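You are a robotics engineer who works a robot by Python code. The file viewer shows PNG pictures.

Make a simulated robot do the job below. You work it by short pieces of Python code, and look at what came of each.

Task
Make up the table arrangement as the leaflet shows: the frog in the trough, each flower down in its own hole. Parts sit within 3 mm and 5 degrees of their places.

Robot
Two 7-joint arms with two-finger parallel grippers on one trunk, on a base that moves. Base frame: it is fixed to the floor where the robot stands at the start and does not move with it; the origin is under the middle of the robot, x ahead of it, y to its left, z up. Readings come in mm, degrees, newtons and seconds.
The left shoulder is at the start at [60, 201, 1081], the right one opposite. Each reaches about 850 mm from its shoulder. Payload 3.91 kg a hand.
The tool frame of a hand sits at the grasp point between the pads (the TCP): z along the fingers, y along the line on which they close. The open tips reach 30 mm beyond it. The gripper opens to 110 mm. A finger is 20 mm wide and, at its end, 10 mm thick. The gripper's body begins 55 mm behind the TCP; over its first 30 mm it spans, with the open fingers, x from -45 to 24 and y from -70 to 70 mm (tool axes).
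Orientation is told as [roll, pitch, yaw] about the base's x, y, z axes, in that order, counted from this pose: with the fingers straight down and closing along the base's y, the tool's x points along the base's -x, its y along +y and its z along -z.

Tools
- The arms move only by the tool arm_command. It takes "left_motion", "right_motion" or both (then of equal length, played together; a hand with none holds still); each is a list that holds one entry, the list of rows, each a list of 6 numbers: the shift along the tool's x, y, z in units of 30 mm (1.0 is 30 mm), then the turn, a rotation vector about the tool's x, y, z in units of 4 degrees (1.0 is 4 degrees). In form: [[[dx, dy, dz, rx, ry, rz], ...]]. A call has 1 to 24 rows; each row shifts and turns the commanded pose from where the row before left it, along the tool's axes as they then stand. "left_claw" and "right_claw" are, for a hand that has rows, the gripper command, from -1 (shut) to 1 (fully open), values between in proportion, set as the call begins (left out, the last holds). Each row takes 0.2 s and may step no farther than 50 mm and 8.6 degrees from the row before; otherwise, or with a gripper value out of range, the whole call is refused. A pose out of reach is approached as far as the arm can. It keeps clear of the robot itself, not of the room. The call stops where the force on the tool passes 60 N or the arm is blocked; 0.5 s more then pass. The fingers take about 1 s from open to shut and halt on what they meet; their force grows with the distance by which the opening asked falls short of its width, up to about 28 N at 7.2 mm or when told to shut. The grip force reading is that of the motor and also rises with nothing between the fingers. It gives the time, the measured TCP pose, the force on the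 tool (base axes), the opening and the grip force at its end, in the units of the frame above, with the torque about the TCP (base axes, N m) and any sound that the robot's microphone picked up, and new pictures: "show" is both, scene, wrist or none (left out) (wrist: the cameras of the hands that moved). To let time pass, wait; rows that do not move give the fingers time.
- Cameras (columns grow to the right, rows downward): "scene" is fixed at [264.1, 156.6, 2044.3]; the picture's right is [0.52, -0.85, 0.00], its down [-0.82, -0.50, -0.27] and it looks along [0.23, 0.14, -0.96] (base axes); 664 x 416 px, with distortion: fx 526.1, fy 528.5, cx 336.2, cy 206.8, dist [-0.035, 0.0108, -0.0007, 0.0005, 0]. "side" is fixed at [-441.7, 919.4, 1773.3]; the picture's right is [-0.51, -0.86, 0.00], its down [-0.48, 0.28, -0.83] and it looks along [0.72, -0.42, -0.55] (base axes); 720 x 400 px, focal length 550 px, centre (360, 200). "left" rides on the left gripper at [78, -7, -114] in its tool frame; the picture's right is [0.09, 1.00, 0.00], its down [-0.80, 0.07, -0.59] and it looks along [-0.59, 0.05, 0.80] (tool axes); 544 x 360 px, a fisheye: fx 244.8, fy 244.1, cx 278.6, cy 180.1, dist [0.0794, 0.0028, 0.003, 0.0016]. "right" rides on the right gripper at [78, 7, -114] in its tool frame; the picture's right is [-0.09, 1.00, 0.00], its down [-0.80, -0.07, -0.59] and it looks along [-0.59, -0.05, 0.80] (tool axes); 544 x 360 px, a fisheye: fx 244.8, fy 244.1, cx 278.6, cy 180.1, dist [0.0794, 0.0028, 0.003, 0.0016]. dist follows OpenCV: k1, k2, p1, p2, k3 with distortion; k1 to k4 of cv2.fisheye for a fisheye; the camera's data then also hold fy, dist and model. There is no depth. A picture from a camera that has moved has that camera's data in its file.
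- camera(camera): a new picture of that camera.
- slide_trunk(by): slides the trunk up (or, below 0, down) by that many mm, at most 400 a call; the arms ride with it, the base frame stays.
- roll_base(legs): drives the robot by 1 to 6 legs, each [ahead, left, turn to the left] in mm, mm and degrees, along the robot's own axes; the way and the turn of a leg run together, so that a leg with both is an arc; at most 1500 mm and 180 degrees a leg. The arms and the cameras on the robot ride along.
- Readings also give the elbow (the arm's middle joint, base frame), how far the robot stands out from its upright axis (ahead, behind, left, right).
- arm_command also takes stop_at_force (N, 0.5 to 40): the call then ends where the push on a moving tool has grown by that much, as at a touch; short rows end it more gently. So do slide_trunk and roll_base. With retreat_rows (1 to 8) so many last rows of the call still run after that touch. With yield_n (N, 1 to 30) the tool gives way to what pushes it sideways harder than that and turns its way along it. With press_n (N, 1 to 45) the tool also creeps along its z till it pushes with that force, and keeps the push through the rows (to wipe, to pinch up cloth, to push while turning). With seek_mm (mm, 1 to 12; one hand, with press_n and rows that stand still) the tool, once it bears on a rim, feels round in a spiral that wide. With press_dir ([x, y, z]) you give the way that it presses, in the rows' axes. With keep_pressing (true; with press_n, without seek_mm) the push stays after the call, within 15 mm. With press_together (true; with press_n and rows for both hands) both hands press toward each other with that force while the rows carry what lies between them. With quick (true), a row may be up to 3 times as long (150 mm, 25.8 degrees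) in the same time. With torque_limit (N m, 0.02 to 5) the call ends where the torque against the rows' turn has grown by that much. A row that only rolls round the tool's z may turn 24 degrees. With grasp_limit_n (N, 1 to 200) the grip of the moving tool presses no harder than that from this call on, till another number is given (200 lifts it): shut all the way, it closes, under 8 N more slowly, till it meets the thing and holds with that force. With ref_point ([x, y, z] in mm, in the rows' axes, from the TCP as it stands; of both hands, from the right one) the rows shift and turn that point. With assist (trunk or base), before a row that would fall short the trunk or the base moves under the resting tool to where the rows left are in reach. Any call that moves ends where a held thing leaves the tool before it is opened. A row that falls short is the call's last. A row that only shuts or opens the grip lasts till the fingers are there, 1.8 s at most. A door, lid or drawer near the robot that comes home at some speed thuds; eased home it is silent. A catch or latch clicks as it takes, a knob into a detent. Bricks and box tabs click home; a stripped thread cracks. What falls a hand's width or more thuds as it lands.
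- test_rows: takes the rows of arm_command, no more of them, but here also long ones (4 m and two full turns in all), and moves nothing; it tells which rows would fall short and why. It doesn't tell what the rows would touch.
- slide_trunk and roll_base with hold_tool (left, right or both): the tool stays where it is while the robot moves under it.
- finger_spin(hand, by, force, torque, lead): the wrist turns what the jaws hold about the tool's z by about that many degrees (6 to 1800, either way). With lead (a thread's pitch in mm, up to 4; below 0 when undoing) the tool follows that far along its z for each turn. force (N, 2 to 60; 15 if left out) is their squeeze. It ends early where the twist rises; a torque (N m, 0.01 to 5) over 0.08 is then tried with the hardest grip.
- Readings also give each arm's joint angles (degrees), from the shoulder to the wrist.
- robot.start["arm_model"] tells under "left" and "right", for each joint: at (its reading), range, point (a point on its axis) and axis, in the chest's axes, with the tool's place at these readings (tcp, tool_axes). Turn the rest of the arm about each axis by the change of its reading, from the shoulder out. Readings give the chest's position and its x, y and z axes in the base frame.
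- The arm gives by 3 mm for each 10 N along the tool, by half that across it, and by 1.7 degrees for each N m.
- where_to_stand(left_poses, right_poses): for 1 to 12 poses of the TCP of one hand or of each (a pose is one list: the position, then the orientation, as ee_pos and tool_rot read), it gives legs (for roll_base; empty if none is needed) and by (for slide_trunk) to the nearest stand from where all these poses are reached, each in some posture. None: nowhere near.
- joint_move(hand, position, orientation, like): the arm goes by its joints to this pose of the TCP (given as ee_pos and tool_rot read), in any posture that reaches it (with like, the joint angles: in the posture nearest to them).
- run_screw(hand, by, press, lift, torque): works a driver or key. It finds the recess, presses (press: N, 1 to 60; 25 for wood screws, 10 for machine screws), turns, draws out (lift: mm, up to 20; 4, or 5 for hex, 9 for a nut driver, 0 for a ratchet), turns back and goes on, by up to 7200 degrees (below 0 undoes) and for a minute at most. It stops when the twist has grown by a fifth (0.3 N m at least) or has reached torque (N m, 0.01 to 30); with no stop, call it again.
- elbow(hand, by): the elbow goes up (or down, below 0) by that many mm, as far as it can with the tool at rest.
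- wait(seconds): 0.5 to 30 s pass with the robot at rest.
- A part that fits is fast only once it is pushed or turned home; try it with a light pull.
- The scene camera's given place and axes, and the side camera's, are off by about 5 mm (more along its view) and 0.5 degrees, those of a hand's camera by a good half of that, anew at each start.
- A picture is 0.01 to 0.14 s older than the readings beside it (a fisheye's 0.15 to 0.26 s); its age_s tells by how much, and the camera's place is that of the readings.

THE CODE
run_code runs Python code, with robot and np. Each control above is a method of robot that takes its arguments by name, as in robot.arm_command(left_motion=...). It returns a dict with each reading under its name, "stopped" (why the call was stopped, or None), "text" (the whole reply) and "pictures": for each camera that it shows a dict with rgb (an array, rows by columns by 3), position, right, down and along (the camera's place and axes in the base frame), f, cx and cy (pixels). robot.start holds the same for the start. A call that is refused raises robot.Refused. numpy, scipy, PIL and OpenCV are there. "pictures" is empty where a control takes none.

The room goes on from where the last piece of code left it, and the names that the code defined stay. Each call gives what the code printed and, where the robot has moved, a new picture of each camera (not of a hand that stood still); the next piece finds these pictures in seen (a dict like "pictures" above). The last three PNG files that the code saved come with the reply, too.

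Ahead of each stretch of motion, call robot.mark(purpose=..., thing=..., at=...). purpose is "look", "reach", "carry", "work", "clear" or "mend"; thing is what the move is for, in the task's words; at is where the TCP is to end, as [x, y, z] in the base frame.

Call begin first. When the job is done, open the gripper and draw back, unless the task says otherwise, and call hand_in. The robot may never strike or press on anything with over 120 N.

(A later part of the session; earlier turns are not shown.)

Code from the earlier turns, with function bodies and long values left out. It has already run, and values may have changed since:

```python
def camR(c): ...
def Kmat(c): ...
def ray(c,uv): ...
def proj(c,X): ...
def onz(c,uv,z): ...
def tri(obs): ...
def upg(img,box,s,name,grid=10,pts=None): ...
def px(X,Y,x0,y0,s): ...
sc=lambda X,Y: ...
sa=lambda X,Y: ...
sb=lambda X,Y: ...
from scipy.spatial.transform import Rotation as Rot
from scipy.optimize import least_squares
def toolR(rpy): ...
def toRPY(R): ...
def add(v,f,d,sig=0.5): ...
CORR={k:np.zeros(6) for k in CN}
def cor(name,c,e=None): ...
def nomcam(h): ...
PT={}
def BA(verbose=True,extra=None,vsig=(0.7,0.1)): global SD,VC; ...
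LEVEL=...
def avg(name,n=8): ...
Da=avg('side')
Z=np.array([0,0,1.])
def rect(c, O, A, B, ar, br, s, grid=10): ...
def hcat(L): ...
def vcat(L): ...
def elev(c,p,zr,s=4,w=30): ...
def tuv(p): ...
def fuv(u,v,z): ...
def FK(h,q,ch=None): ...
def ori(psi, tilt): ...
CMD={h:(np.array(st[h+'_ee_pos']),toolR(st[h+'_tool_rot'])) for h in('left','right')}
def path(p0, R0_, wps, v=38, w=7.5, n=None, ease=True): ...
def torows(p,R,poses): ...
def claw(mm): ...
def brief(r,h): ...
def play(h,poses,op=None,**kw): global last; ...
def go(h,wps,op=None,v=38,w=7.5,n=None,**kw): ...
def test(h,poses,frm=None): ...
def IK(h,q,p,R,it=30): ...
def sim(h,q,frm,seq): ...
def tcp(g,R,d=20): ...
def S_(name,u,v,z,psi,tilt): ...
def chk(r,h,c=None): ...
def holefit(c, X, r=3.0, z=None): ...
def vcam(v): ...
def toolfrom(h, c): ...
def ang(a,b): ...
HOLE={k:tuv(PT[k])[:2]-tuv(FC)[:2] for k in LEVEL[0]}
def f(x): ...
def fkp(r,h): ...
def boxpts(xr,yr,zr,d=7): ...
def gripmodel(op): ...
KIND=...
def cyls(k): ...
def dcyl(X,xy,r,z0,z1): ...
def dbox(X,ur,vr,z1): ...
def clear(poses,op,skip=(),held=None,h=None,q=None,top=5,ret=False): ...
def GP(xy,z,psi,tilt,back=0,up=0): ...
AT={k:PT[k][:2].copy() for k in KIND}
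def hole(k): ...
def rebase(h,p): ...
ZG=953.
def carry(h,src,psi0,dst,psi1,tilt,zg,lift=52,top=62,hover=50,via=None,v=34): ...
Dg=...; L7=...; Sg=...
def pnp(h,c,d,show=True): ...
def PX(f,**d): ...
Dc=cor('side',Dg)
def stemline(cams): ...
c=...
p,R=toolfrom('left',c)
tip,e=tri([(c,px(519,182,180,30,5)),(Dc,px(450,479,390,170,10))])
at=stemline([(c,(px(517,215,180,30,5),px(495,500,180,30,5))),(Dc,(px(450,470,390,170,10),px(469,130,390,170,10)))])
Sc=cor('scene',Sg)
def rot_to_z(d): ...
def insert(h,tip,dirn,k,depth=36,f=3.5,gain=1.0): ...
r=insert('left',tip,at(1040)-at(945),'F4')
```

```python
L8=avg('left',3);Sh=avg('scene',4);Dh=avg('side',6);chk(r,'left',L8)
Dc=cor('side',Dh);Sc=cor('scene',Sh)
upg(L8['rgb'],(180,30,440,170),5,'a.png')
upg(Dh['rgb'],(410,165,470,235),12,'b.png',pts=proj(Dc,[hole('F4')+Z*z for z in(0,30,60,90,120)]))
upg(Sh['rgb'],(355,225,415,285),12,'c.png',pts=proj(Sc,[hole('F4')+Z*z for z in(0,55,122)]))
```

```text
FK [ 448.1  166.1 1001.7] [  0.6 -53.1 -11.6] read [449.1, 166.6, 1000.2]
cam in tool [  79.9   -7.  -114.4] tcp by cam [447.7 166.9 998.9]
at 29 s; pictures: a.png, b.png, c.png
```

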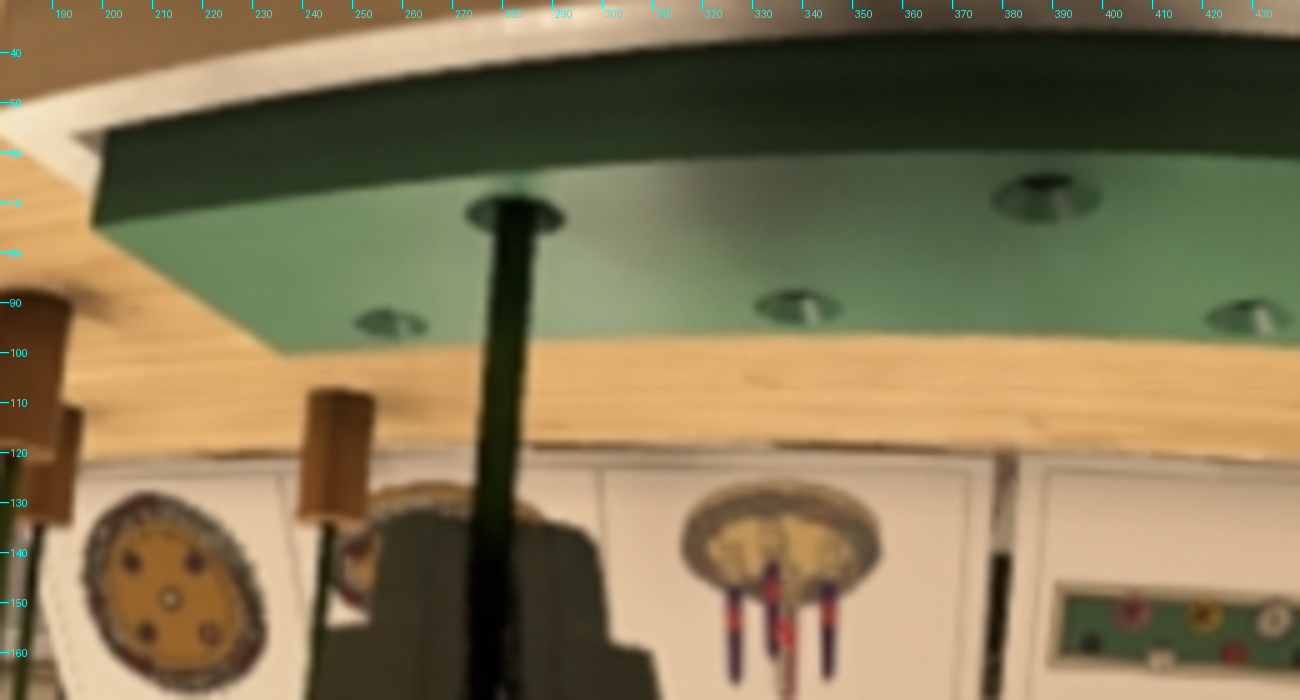

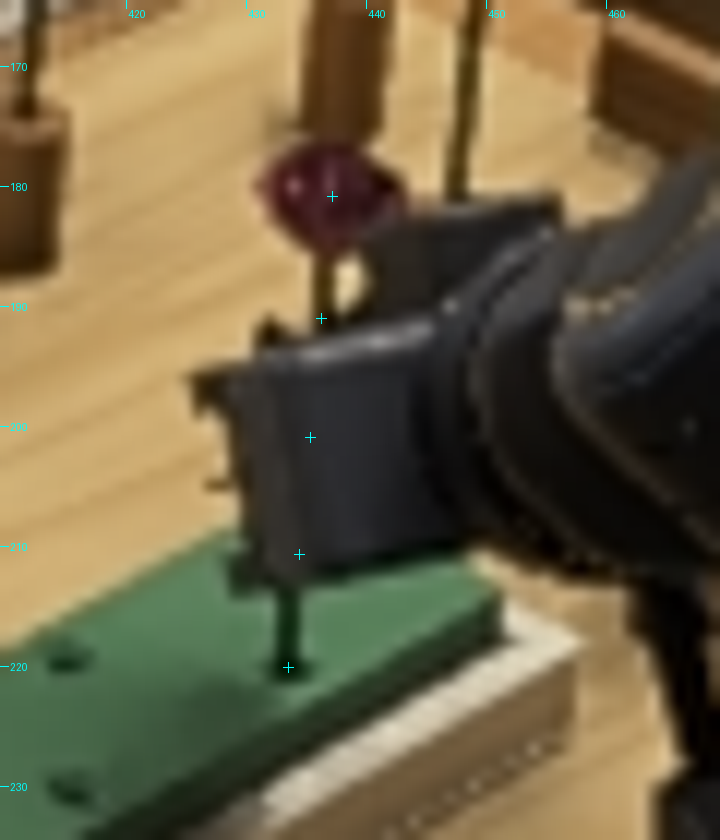

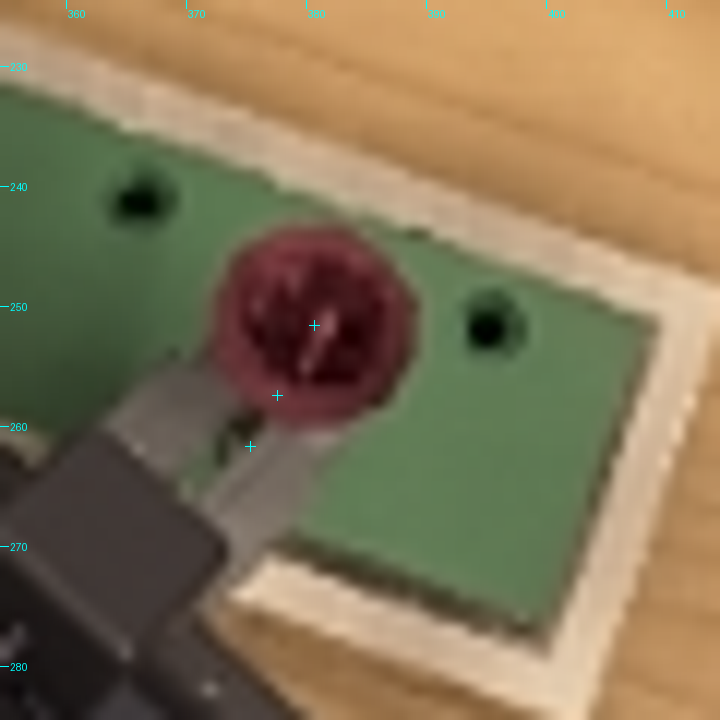

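```python
r=robot.wait(seconds=1.0);last=r
print(r['left_force'],r['left_moment'],r['right_force'],r['right_moment']);print(r['text'][-300:])
c=pnp('left',L8,PX((180,30,5),hF4=(516,216),hF3=(1046,199),hB4=(391,324),hB3=(797,308),hB2=(1249,317),lavB=(332,520),orange=(8,458),calla=(36,524)))
p,R=toolfrom('left',c);print('tool',p,np.round(toRPY(R),2).tolist(),'cmd',CMD['left'][0])
print('tip-hole',tuv(p+R@np.array([47.4,-0.3,53.6]))-tuv(hole('F4')))
at=stemline([(c,(px(515,250,180,30,5),px(495,500,180,30,5))),(Dc,(px(287,630,410,165,12),px(324,275,410,165,12)))])
for z in(930,945,1003,1040): print(tuv(at(z))-tuv(hole('F4')))
```

```text
[0.0, 0.3, -0.7] [0.0, 0.04, 0.0] [0.7, 0.5, -0.5] [-0.03, 0.01, 0.01]
, 0.2, 65.9, -12.3, 110.2, 52.1]
right_elbow: [125.6, -222.0, 1412.2]
trunk travel left (down, up): [-524.0, 66.0]
robot x, y, heading: [-2.1, -1.3, 0.2]
stands out: [480.0, 287.0, 293.0, 301.0]
chest position: [1.5, 0.0, 1082.0]
chest axes: [[1.0, 0.0, -0.0013], [0.0, 1.0, 0.0], [0.0013, 0.0, 1.0]]
pnp [-1.72, 0.2, 0.71, -0.13, 0.1, 0.05] res {'hF4': [0.2, 0.2], 'hF3': [0.3, -0.0], 'hB4': [-0.7, 0.2], 'hB3': [-0.2, -0.1], 'hB2': [-0.1, -0.1], 'lavB': [-0.4, 0.6], 'orange': [0.4, -1.0], 'calla': [0.4, 0.1]}
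tool [448.2 165.5 999.6] [0.68, -53.28, -11.52] cmd [448.7 166.  999. ]
tip-hole [-0.5  0.  -4.7]
[ 2.  -0.6 -4.3]
[ 2.  -0.7 10.7]
[ 1.7 -1.2 68.7]
[  1.5  -1.6 105.7]
at 30 s; pictures: scene, side
```

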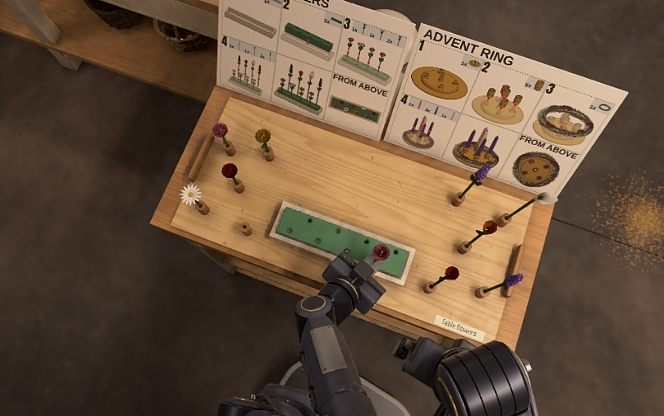

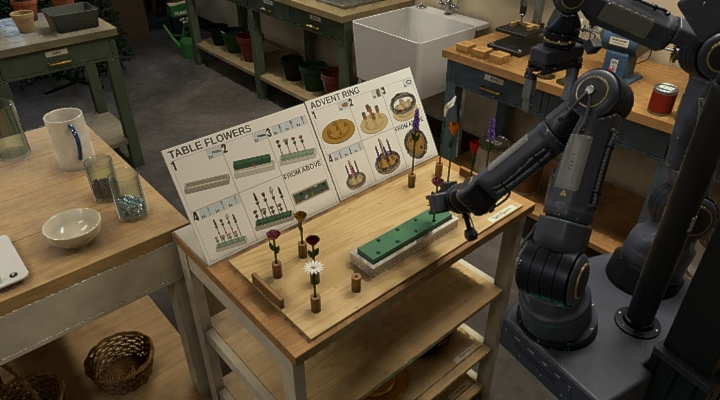

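```python
def down(h,steps,shift=np.zeros(3),f=4,**kw):
    p0,R_=CMD[h];base=fkp(last,h)[0]
    ps=[(p0+shift-Z*d,R_) for d in steps]
    a={h+'_motion':[torows(p0,R_,ps)]}
    r=robot.arm_command(**a,stop_at_force=f,show='both',**kw);globals()['last']=r
    dz=fkp(r,h)[0][2]-base[2]
    CMD[h]=(p0+shift+Z*dz,R_) if r['stopped'] else ps[-1]
    brief(r,h);print('went down %.1f'%-dz)
    return r
hd=CMD['left'][1][:,2]*[1,1,0];hd/=np.linalg.norm(hd)
r=down('left',[0.5,3,7,12,17,22,26,28,30,32],shift=-1.3*hd,f=5)
```

```text
left t 32.4 stop stopped in row 10 (left hand): the force on the tool changed by as much as was asked; the commanded pose now lies on the row's line, as far along as the tool got pos [447.2 166.3 973.2] uvz [-33.1 -76.3 973.2] rot [0.4, -53.2, -11.4] F [1.4, -1.0, -0.5] M [-0.03, -0.08, -0.06] open 5.0 27.5
   q [-62.8, 57.8, -76.6, 139.7, 141.2, 52.2, -130.1] elbow [-311.1 -167.4 1333.6] chest [1.7, -0.2, 1081.9] meas-cmd [-0.2  0.   1.4] [-0.04, 0.03, -0.09]
went down 27.2
at 32 s; pictures: scene, left, side
```

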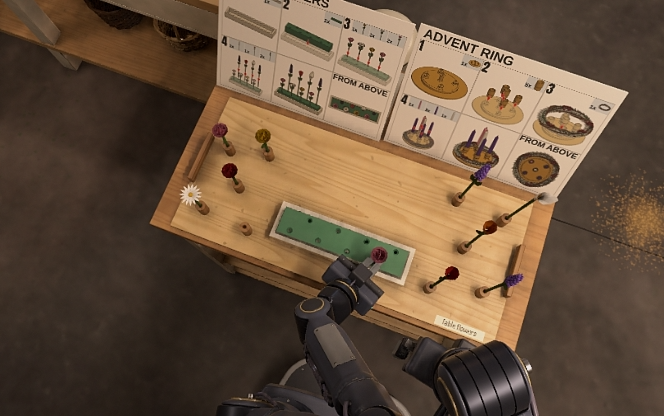

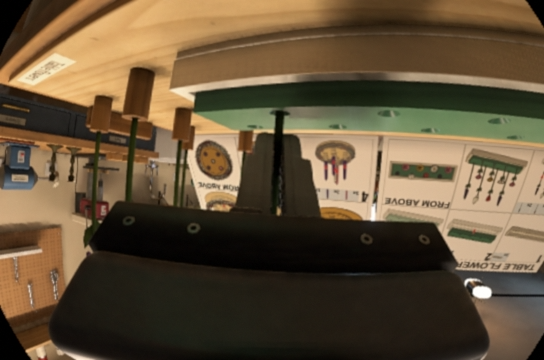

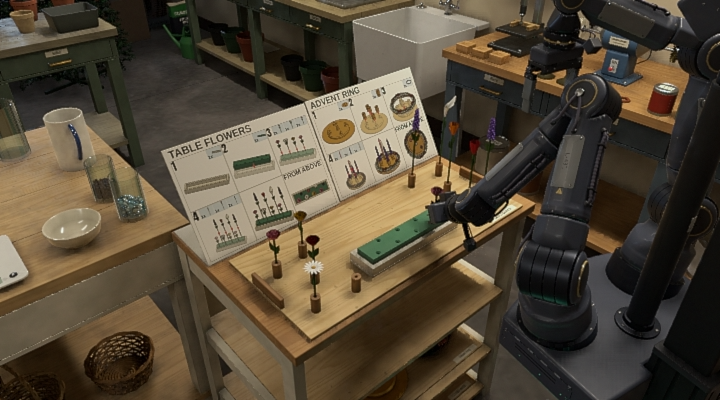

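```python
DZ={k:0 for k in KIND}
_c=cyls
def cyls(k): return [(a,b if i==0 else b+DZ[k],c+DZ[k]) for i,(a,b,c) in enumerate(_c(k))]
AT['pinkA']=hole('F4')[:2];DZ['pinkA']=7
def backoff(h,d,up=0):
    p0,R_=CMD[h];hd=R_[:,2]*[1,1,0];hd/=np.linalg.norm(hd);return (p0-d*hd+Z*up,R_)
b=backoff('left',42,6)
wps=[(fuv(-72,-25,1010),ori(-8,42)),(fuv(0,70,1025),ori(30,46)),GP(AT['yellow'],ZG,58,42,50,22)]
ps=path(*CMD['left'],[b]+wps);print(len(ps))
q=clear(ps,28,h='left',q=last['left_joint angles']);print(test('left',ps)['text'])
clear(ps[3:],28)
q=clear(path(*ps[-1],[GP(AT['yellow'],ZG,58,42,22,4),GP(AT['yellow'],ZG,58,42)]),28,h='left',q=q)
```

```text
15
  clear: [('pinkA', 11, 'finger', 0), ('frog', 13, 'finger', 0), ('trough', 25, 'finger', 0), ('yellow', 31, 'finger', 14), ('stand_yellow', 47, 'finger', 14)] [-32.  55. -67.  97. 150. -21. -94.]
every row is in reach
  clear: [('pinkA', 24, 'finger', 0), ('yellow', 31, 'finger', 11), ('frog', 46, 'cam', 11), ('stand_yellow', 47, 'finger', 11), ('dark', 58, 'finger', 11)] 
  clear: [('stand_yellow', 6, 'finger', 3), ('yellow', 10, 'bump', 3), ('dark', 19, 'body', 3), ('frog', 28, 'cam', 2), ('trough', 37, 'cam', 3)] [-21.  57. -63.  90. 150. -18. -96.]
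at 32 s; pictures: scene, side
```

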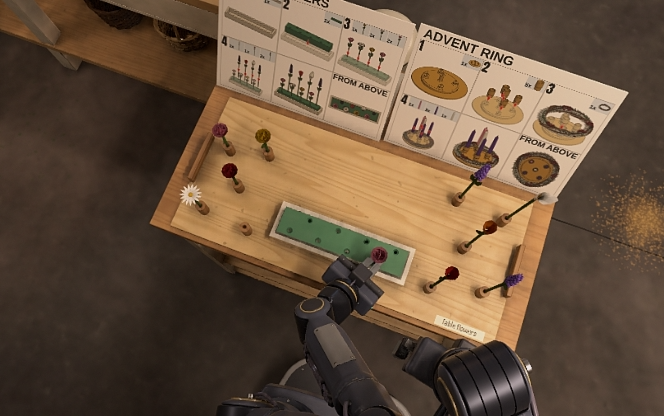

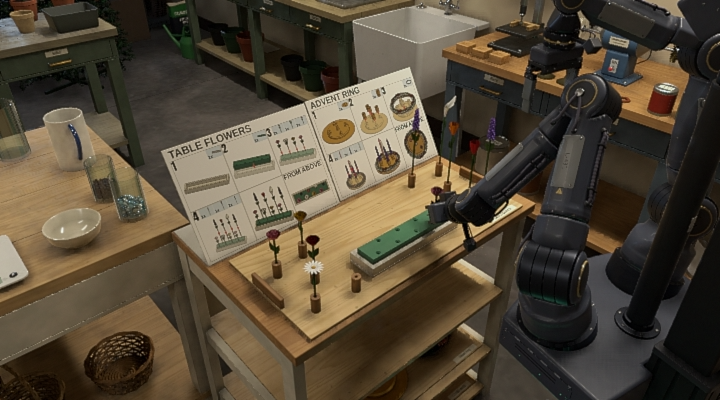

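```python
wps=[(fuv(-78,-25,1015),ori(-8,41)),(fuv(-5,70,1035),ori(30,43)),GP(AT['yellow'],ZG,58,40,50,25)]
b=backoff('left',45,6)
ps=path(*CMD['left'],[b]+wps);clear(ps[3:],28)
robot.mark(purpose='clear',thing='pink flower',at=b[0].tolist())
play('left',[CMD['left']],op=28)
robot.mark(purpose='reach',thing='yellow flower',at=GP(AT['yellow'],ZG,58,40)[0].tolist())
r=play('left',ps,show='both')
def look(h,box=(180,40,400,220),s=5,name='a.png',extra=[]):
    global HC,Sn,Dn,Sc,Dc
    HC=avg(h,3);Sn=avg('scene',4);Dn=avg('side',4);Sc=cor('scene',Sn);Dc=cor('side',Dn)
    c=cor(h,HC);pts=[PT[k] for k in LEVEL[3]]+[hole(k) for k in HOLE]+extra
    upg(HC['rgb'],box,s,name,pts=proj(c,pts))
    x0,y0,x1,y1=box
    print({k:np.round((proj(c,PT[k])+.5-[x0,y0])*s).tolist() for k in LEVEL[3]+LEVEL[5] if x0<proj(c,PT[k])[0]<x1 and y0<proj(c,PT[k])[1]<y1})
look('left',(200,50,460,220))
```

```text
clear: [('pinkA', 27, 'finger', 0), ('yellow', 29, 'finger', 11), ('frog', 44, 'cam', 11), ('stand_yellow', 48, 'finger', 11), ('trough', 56, 'cam', 11)] 
left t 33.1 stop None pos [446.4 168.1 971.5] uvz [-33.5 -74.4 971.5] rot [0.4, -53.2, -11.5] F [0.1, 1.3, 0.7] M [0.0, 0.0, 0.0] open 27.7 0.1
   q [-62.6, 57.9, -76.5, 139.7, 141.3, 52.3, -130.2] elbow [-310.1 -166.9 1334.4] chest [1.5, 0.0, 1082.0] meas-cmd [-1.   1.8 -0.3] [-0.04, 0.03, -0.19]
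left t 37.3 stop None pos [530.7 440.3 989.6] uvz [101.1 176.8 989.6] rot [0.0, -49.8, 68.9] F [-0.1, -0.1, 0.9] M [0.02, 0.0, 0.0] open 27.7 0.1
   q [-28.5, 48.2, -57.7, 98.3, 124.5, -26.1, -73.7] elbow [-195.5  -44.4 1331.1] chest [1.9, 0.4, 1081.9] meas-cmd [-0.4  0.2  0.7] [-0.19, 0.07, -0.1]
{'pinkB': [662.0, 448.0], 'dark': [1000.0, 355.0], 'yellow': [391.0, 324.0]}
at 37 s; pictures: scene, left, side, a.png
```

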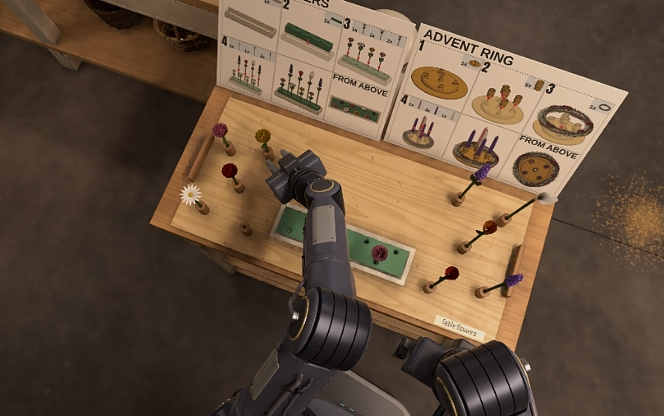

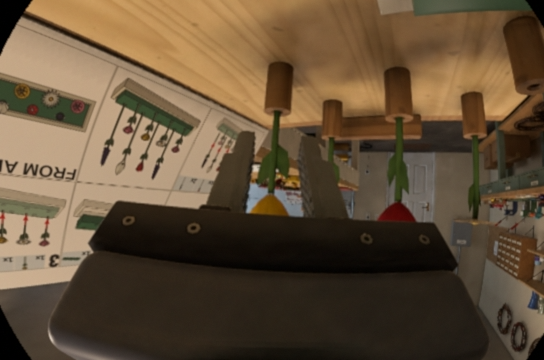

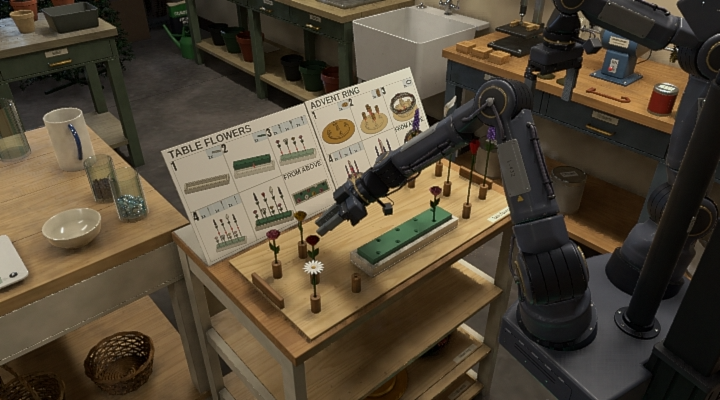

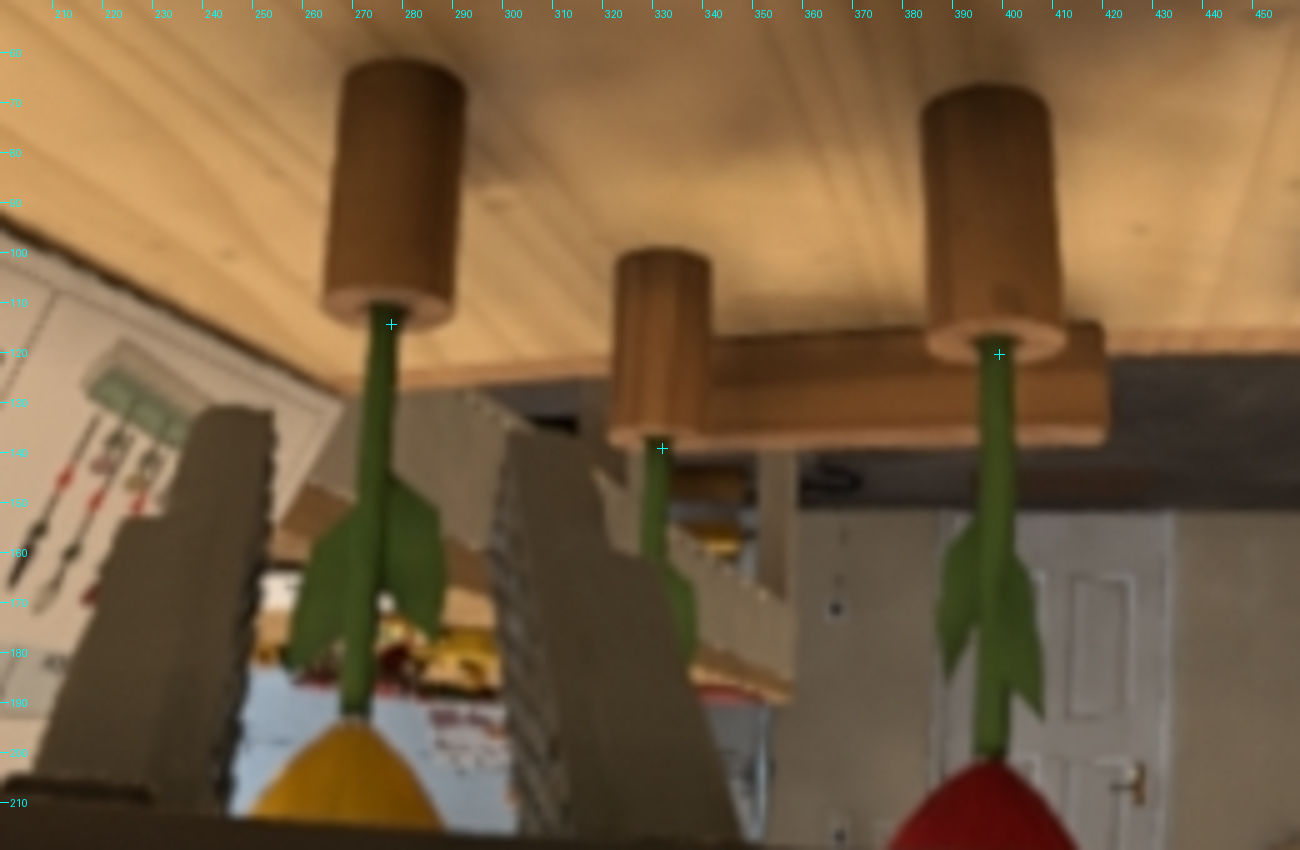

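```python
c=pnp('left',HC,PX((200,50,5),yellow=(388,307),pinkB=(660,437),dark=(996,339)))
p,R=toolfrom('left',c);print('tool',p,np.round(toRPY(R),2).tolist(),'cmd',CMD['left'][0],'stand in tool',(PT['yellow']-p)@R)
hcat([elev(Dc,hole('F4'),(915,1055),6,35),elev(cor('side',Da),PT['pinkA'],(915,1055),6,35),elev(c,PT['yellow'],(915,1055),6,35)]).save('a.png')
upg(Sn['rgb'],(355,225,415,285),12,'b.png',pts=proj(Sc,[hole('F4')+Z*z for z in(0,92)]))
```

```text
pnp [0.6, 2.64, 0.3, -0.03, 0.01, -0.08] res {'yellow': [0.0, 0.2], 'pinkB': [-0.1, -0.2], 'dark': [0.1, -0.0]}
tool [530.5 441.  990.1] [-0.19, -49.86, 68.92] cmd [531.1 440.1 988.9] stand in tool [ 3.9 -0.5 84.9]
at 37 s; pictures: a.png, b.png
```

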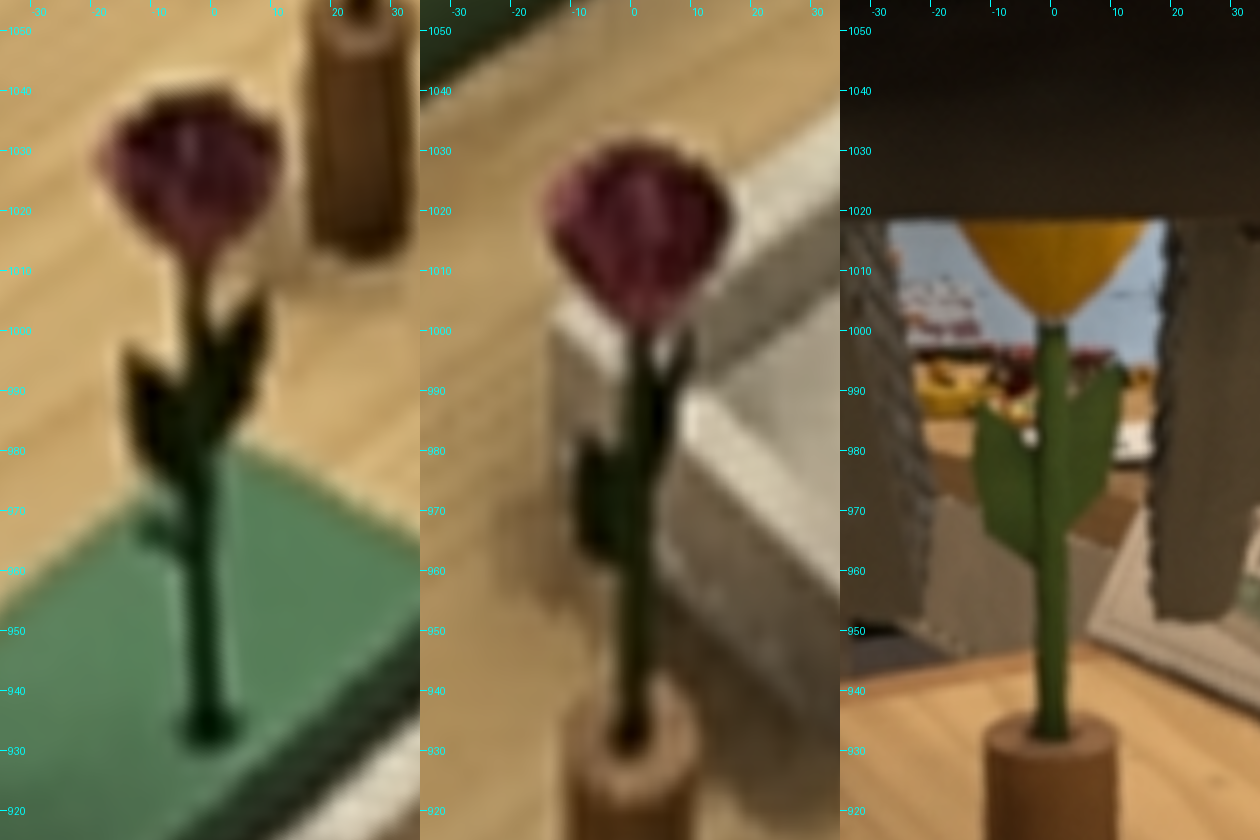

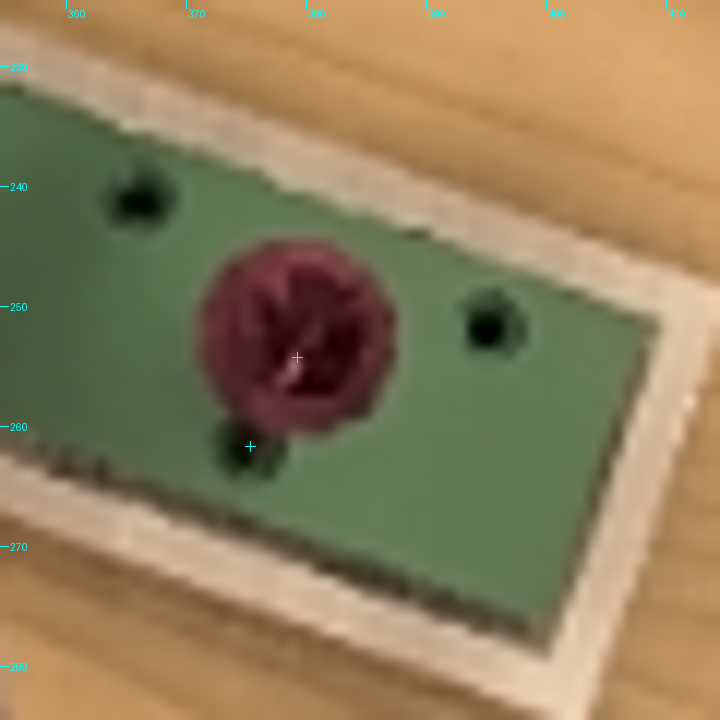

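```python
DZ['pinkA']=9
rebase('left',p)
xy=AT['yellow']
go('left',[GP(xy,ZG,58,40,22,4),GP(xy,ZG,58,40)],v=18)
r=play('left',[CMD['left']],op=0,show='both')
look('left',(200,40,460,220))
hcat([elev(Dc,PT['yellow'],(915,1055),6,35),elev(cor('side',Da),PT['yellow'],(915,1055),6,35)]).save('b.png')
upg(Sn['rgb'],(240,115,300,175),12,'c.png',pts=proj(Sc,[PT['yellow']+Z*z for z in(0,85)]))
```

```text
left t 39.6 stop None pos [551.1 487.4 962.3] uvz [130.2 219.1 962.3] rot [0.0, -49.8, 68.9] F [-0.6, 0.4, 0.2] M [-0.01, -0.04, 0.02] open 27.7 0.1
   q [-18.8, 52.2, -55.6, 91.5, 125.5, -21.8, -76.1] elbow [-163.4  -27.9 1305.8] chest [2.2, 0.8, 1080.7] meas-cmd [ 2.1  0.6 -1.6] [-0.19, 0.07, -0.1]
left t 40.9 stop None pos [550.4 485.  963.8] uvz [129.  216.9 963.8] rot [0.1, -49.6, 68.5] F [-1.9, -2.8, 0.3] M [-0.05, 0.09, 0.04] open 4.7 28.2
   q [-18.9, 52.1, -55.5, 91.7, 125.5, -21.9, -76.3] elbow [-161.  -25. 1306.] chest [2.1, 0.6, 1080.7] meas-cmd [ 1.4 -1.8 -0.1] [-0.35, 0.21, -0.42]
{'pinkB': [727.0, 568.0], 'dark': [1193.0, 480.0], 'yellow': [397.0, 434.0]}
at 41 s; pictures: scene, left, side, a.png, b.png, c.png
```

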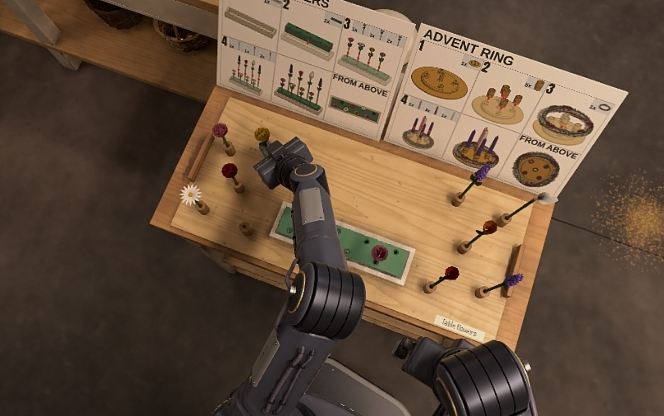

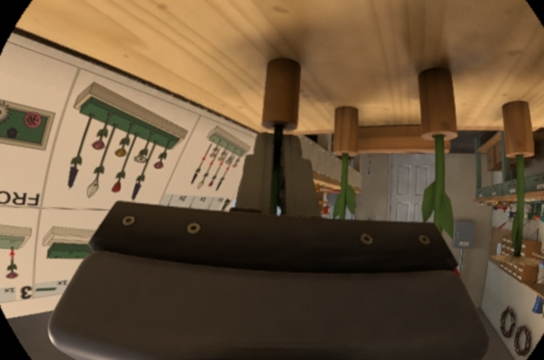

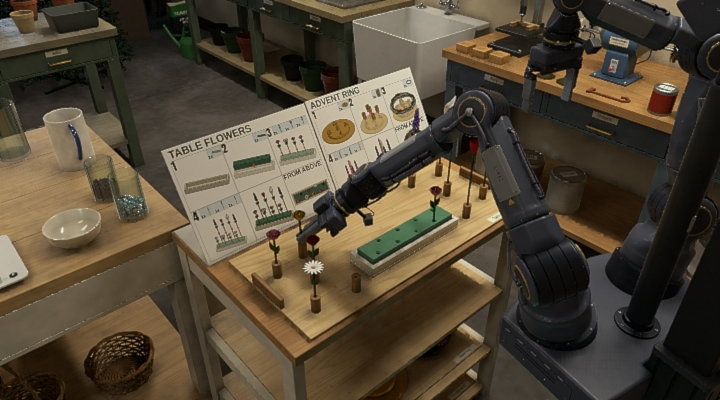

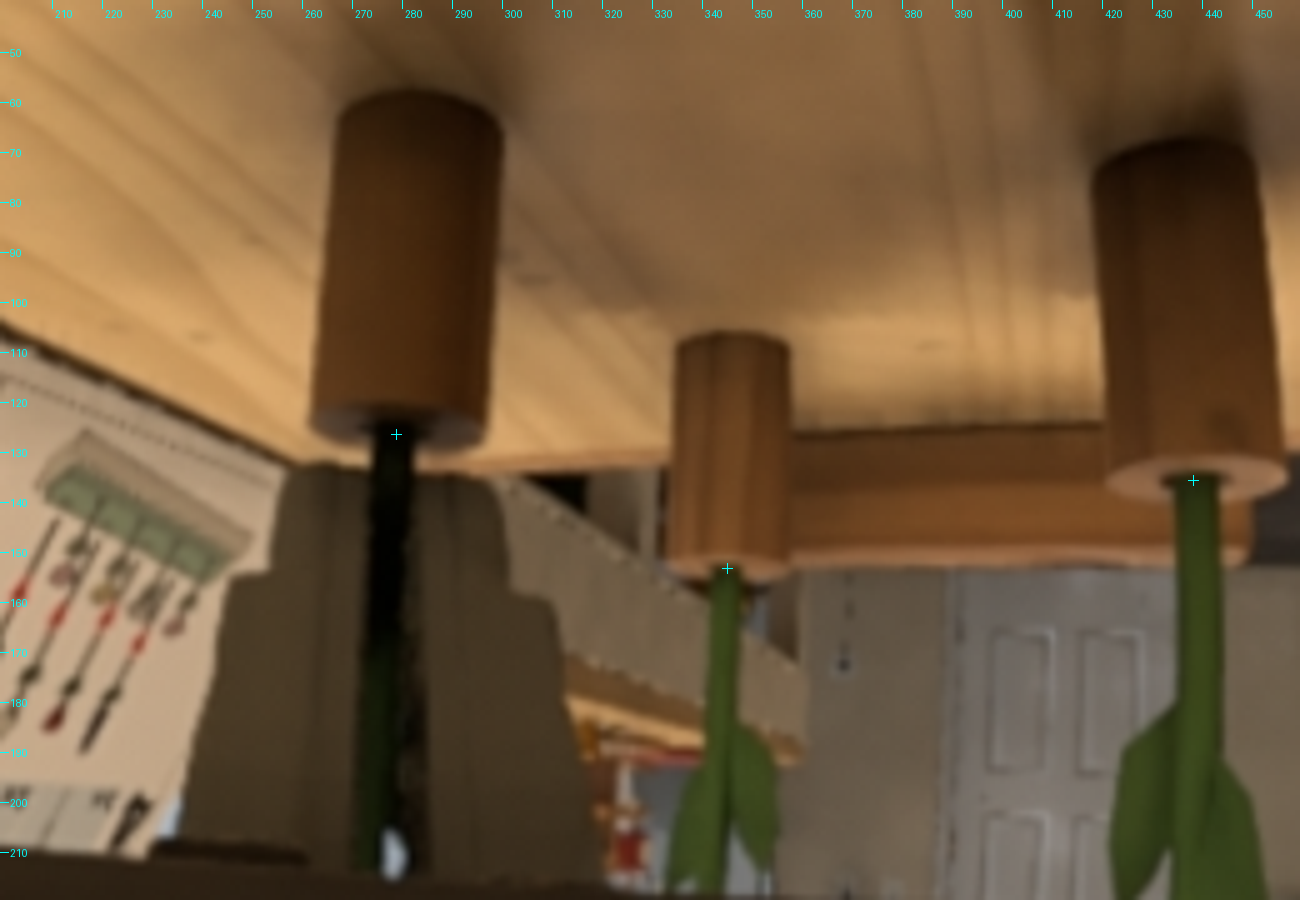

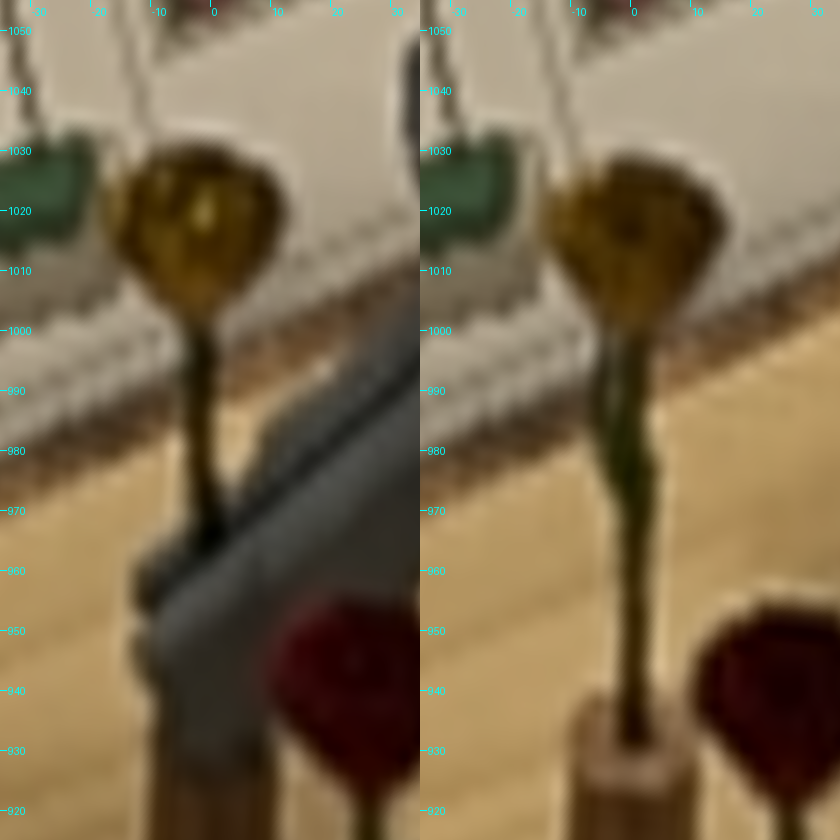

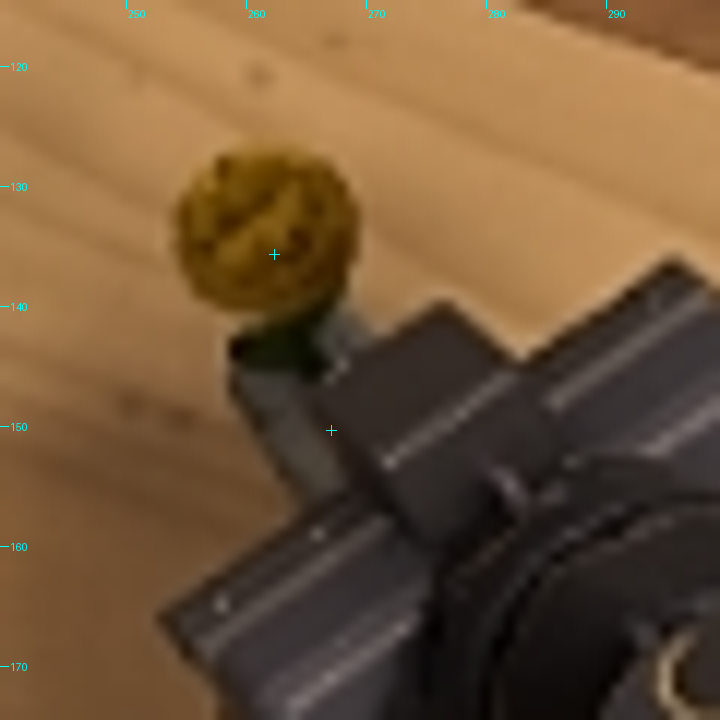

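```python
def lift(h,top,back=1.5):
    p0,R_=CMD[h];hd=R_[:,2]*[1,1,0];hd/=np.linalg.norm(hd)
    return [(p0+Z*z-hd*back,R_) for z in (4,13,27,42,top)]
def mix(a,b,t): return np.array(a[:2])+(np.array(b[:2])-np.array(a[:2]))*t
ps=lift('left',55)
src,dst=AT['yellow'],hole('F3')
ps+=path(*ps[-1],[GP(mix(src,dst,.25),ZG+66,46,39.5),GP(mix(src,dst,.8),ZG+66,10,38),GP(dst,ZG+50,0,37.5)],v=34)
print(len(ps));q=clear(ps,5,skip=('yellow',),h='left',q=last['left_joint angles']);t=test('left',ps)['text'];print(t)
clear([GP(dst,ZG+z,0,37.5) for z in(30,8)],28,skip=('yellow',))
```

```text
16
  clear: [('stand_yellow', 9, 'finger', 0), ('dark', 21, 'body', 0), ('frog', 26, 'cam', 0), ('pinkA', 29, 'finger', 15), ('trough', 35, 'cam', 0)] [-73.  73. -96. 140. 128.  45. -93.]
every row is in reach
  clear: [('frog', 11, 'finger', 1), ('pinkA', 19, 'finger', 0), ('trough', 23, 'finger', 1), ('board', 53, 'finger', 1), ('red', 123, 'body', 0)]
at 41 s; pictures: scene, side
```

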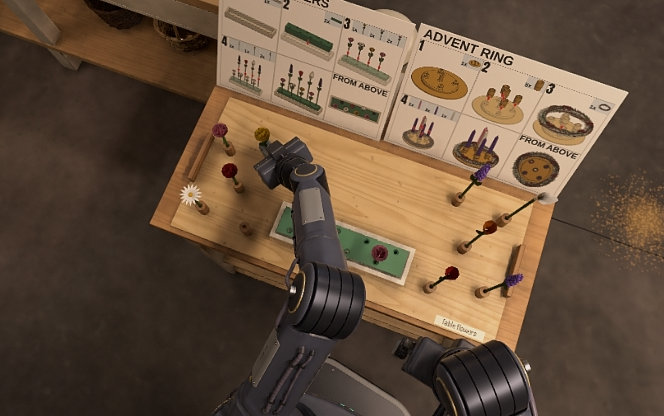

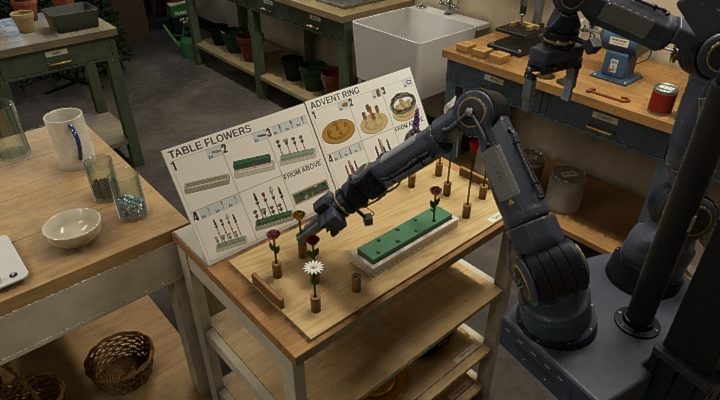

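```python
robot.mark(purpose='carry',thing='yellow flower',at=GP(dst,ZG+8,0,37.5)[0].tolist())
r=play('left',ps,show='both')
def hover(h,k,zh,box=(180,25,440,165)):
    look(h,box)
    H=hole(k)
    u,v=proj(Dc,H);global BD,BS
    BD=(int(u)-22,int(v)-int(zh*.36)-8,int(u)+28,int(v)+10);s=12 if zh<150 else 9
    upg(Dn['rgb'],BD,s,'b.png',pts=proj(Dc,[H+Z*z for z in(0,zh)]));BD=(BD[0],BD[1],s)
    u,v=proj(Sc,H+Z*zh*.6);BS=(int(u)-25,int(v)-25,int(u)+25,int(v)+25)
    upg(Sn['rgb'],BS,12,'c.png',pts=proj(Sc,[H+Z*z for z in(0,zh)]));BS=(BS[0],BS[1],12)
    print(BD,BS)
hover('left','F3',134)
```

```text
left t 44.9 stop None pos [ 436.7  225.3 1013.6] uvz [ -32.2  -16.4 1013.6] rot [0.2, -52.4, 10.7] F [-0.8, 0.1, -0.5] M [-0.02, -0.02, -0.04] open 4.7 28.4
   q [-39.8, 15.6, -35.8, 139.7, 39.9, -30.8, -35.1] elbow [-325.3   73.2 1407.1] chest [1.5, 0.7, 1080.4] meas-cmd [-0.5  0.2  0.3] [0.1, 0.12, -0.14]
{'hF2': [1011.0, 227.0], 'hF3': [540.0, 158.0], 'hF4': [52.0, 134.0], 'hB1': [1090.0, 348.0], 'hB2': [723.0, 290.0], 'hB3': [311.0, 252.0]}
(394, 174, 12) (322, 218, 12)
at 45 s; pictures: scene, left, side, a.png, b.png, c.png
```

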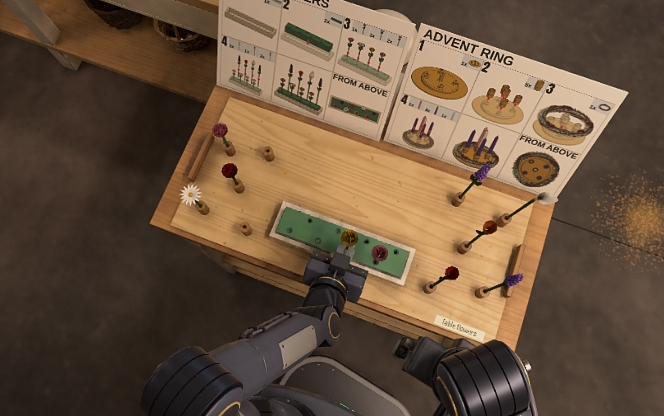

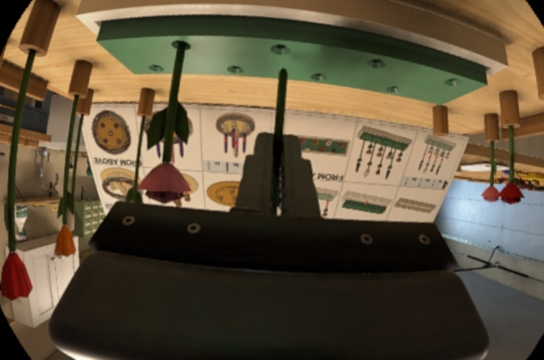

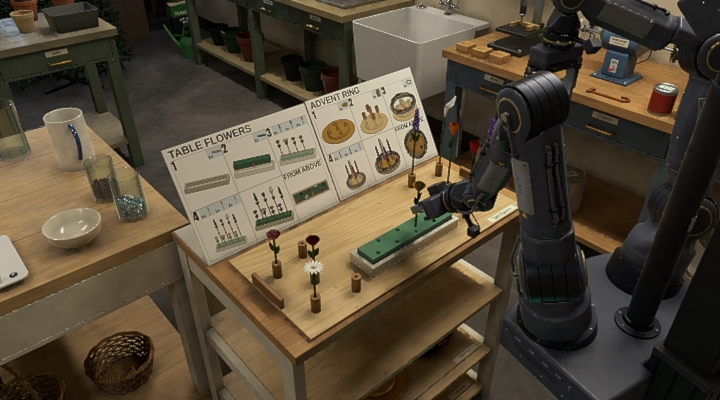

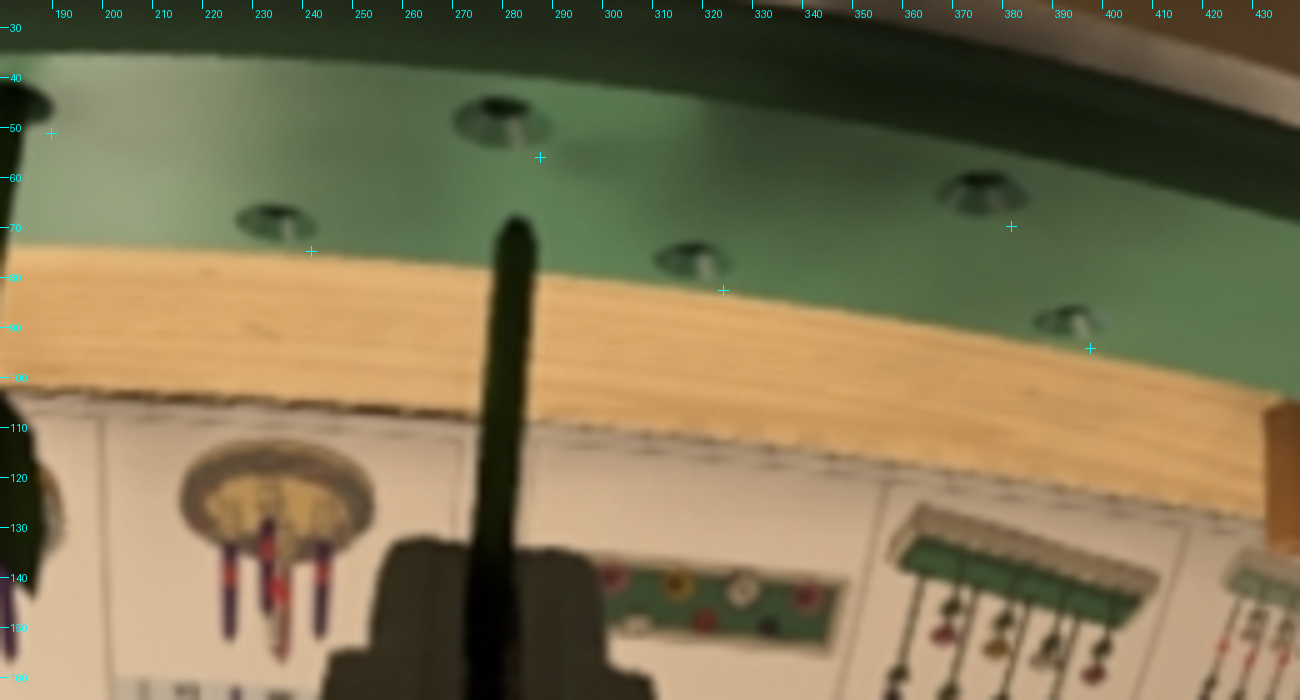

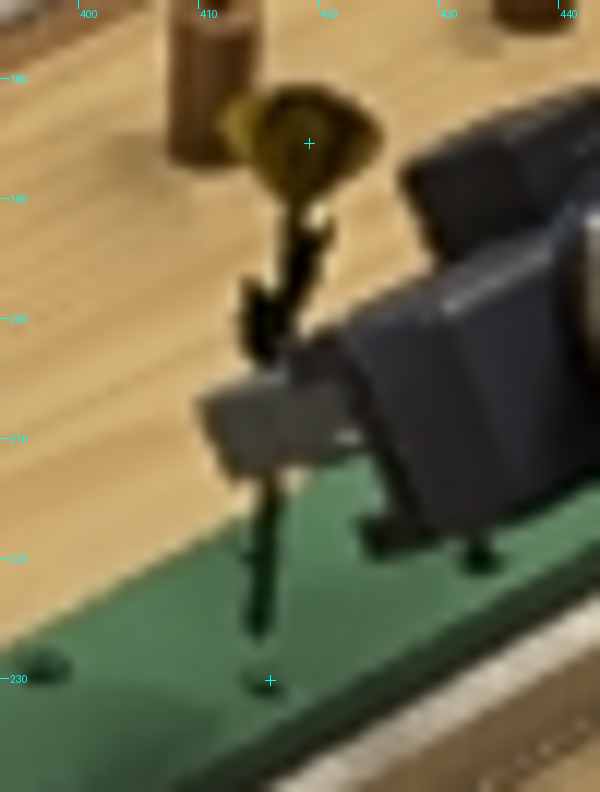

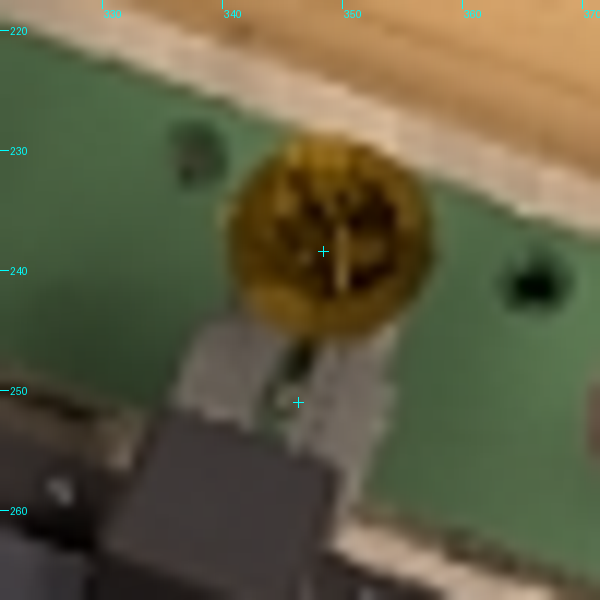

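```python
c=cor('left',HC);pts=[PT[k] for k in LEVEL[3]+LEVEL[5]]
upg(HC['rgb'],(0,10,200,150),6,'a.png',pts=proj(c,pts))
upg(HC['rgb'],(400,40,544,170),7,'b.png',pts=proj(c,pts))
for k in LEVEL[3]+['hF1','hB4']: print(k,proj(c,PT[k]))
```

```text
pinkA [553.  100.4]
pinkB [494.4 143.4]
daisy [592.8 125.5]
dark [512.8 128.7]
yellow [443.5 137.4]
red [42.3 55.3]
lavA [-4.7 79.7]
lavB [149.9 118.7]
calla [ 88.4 116.7]
orange [83.7 98.5]
hF1 [455.4  87.4]
hB4 [163.4  73. ]
at 45 s; pictures: a.png, b.png
```

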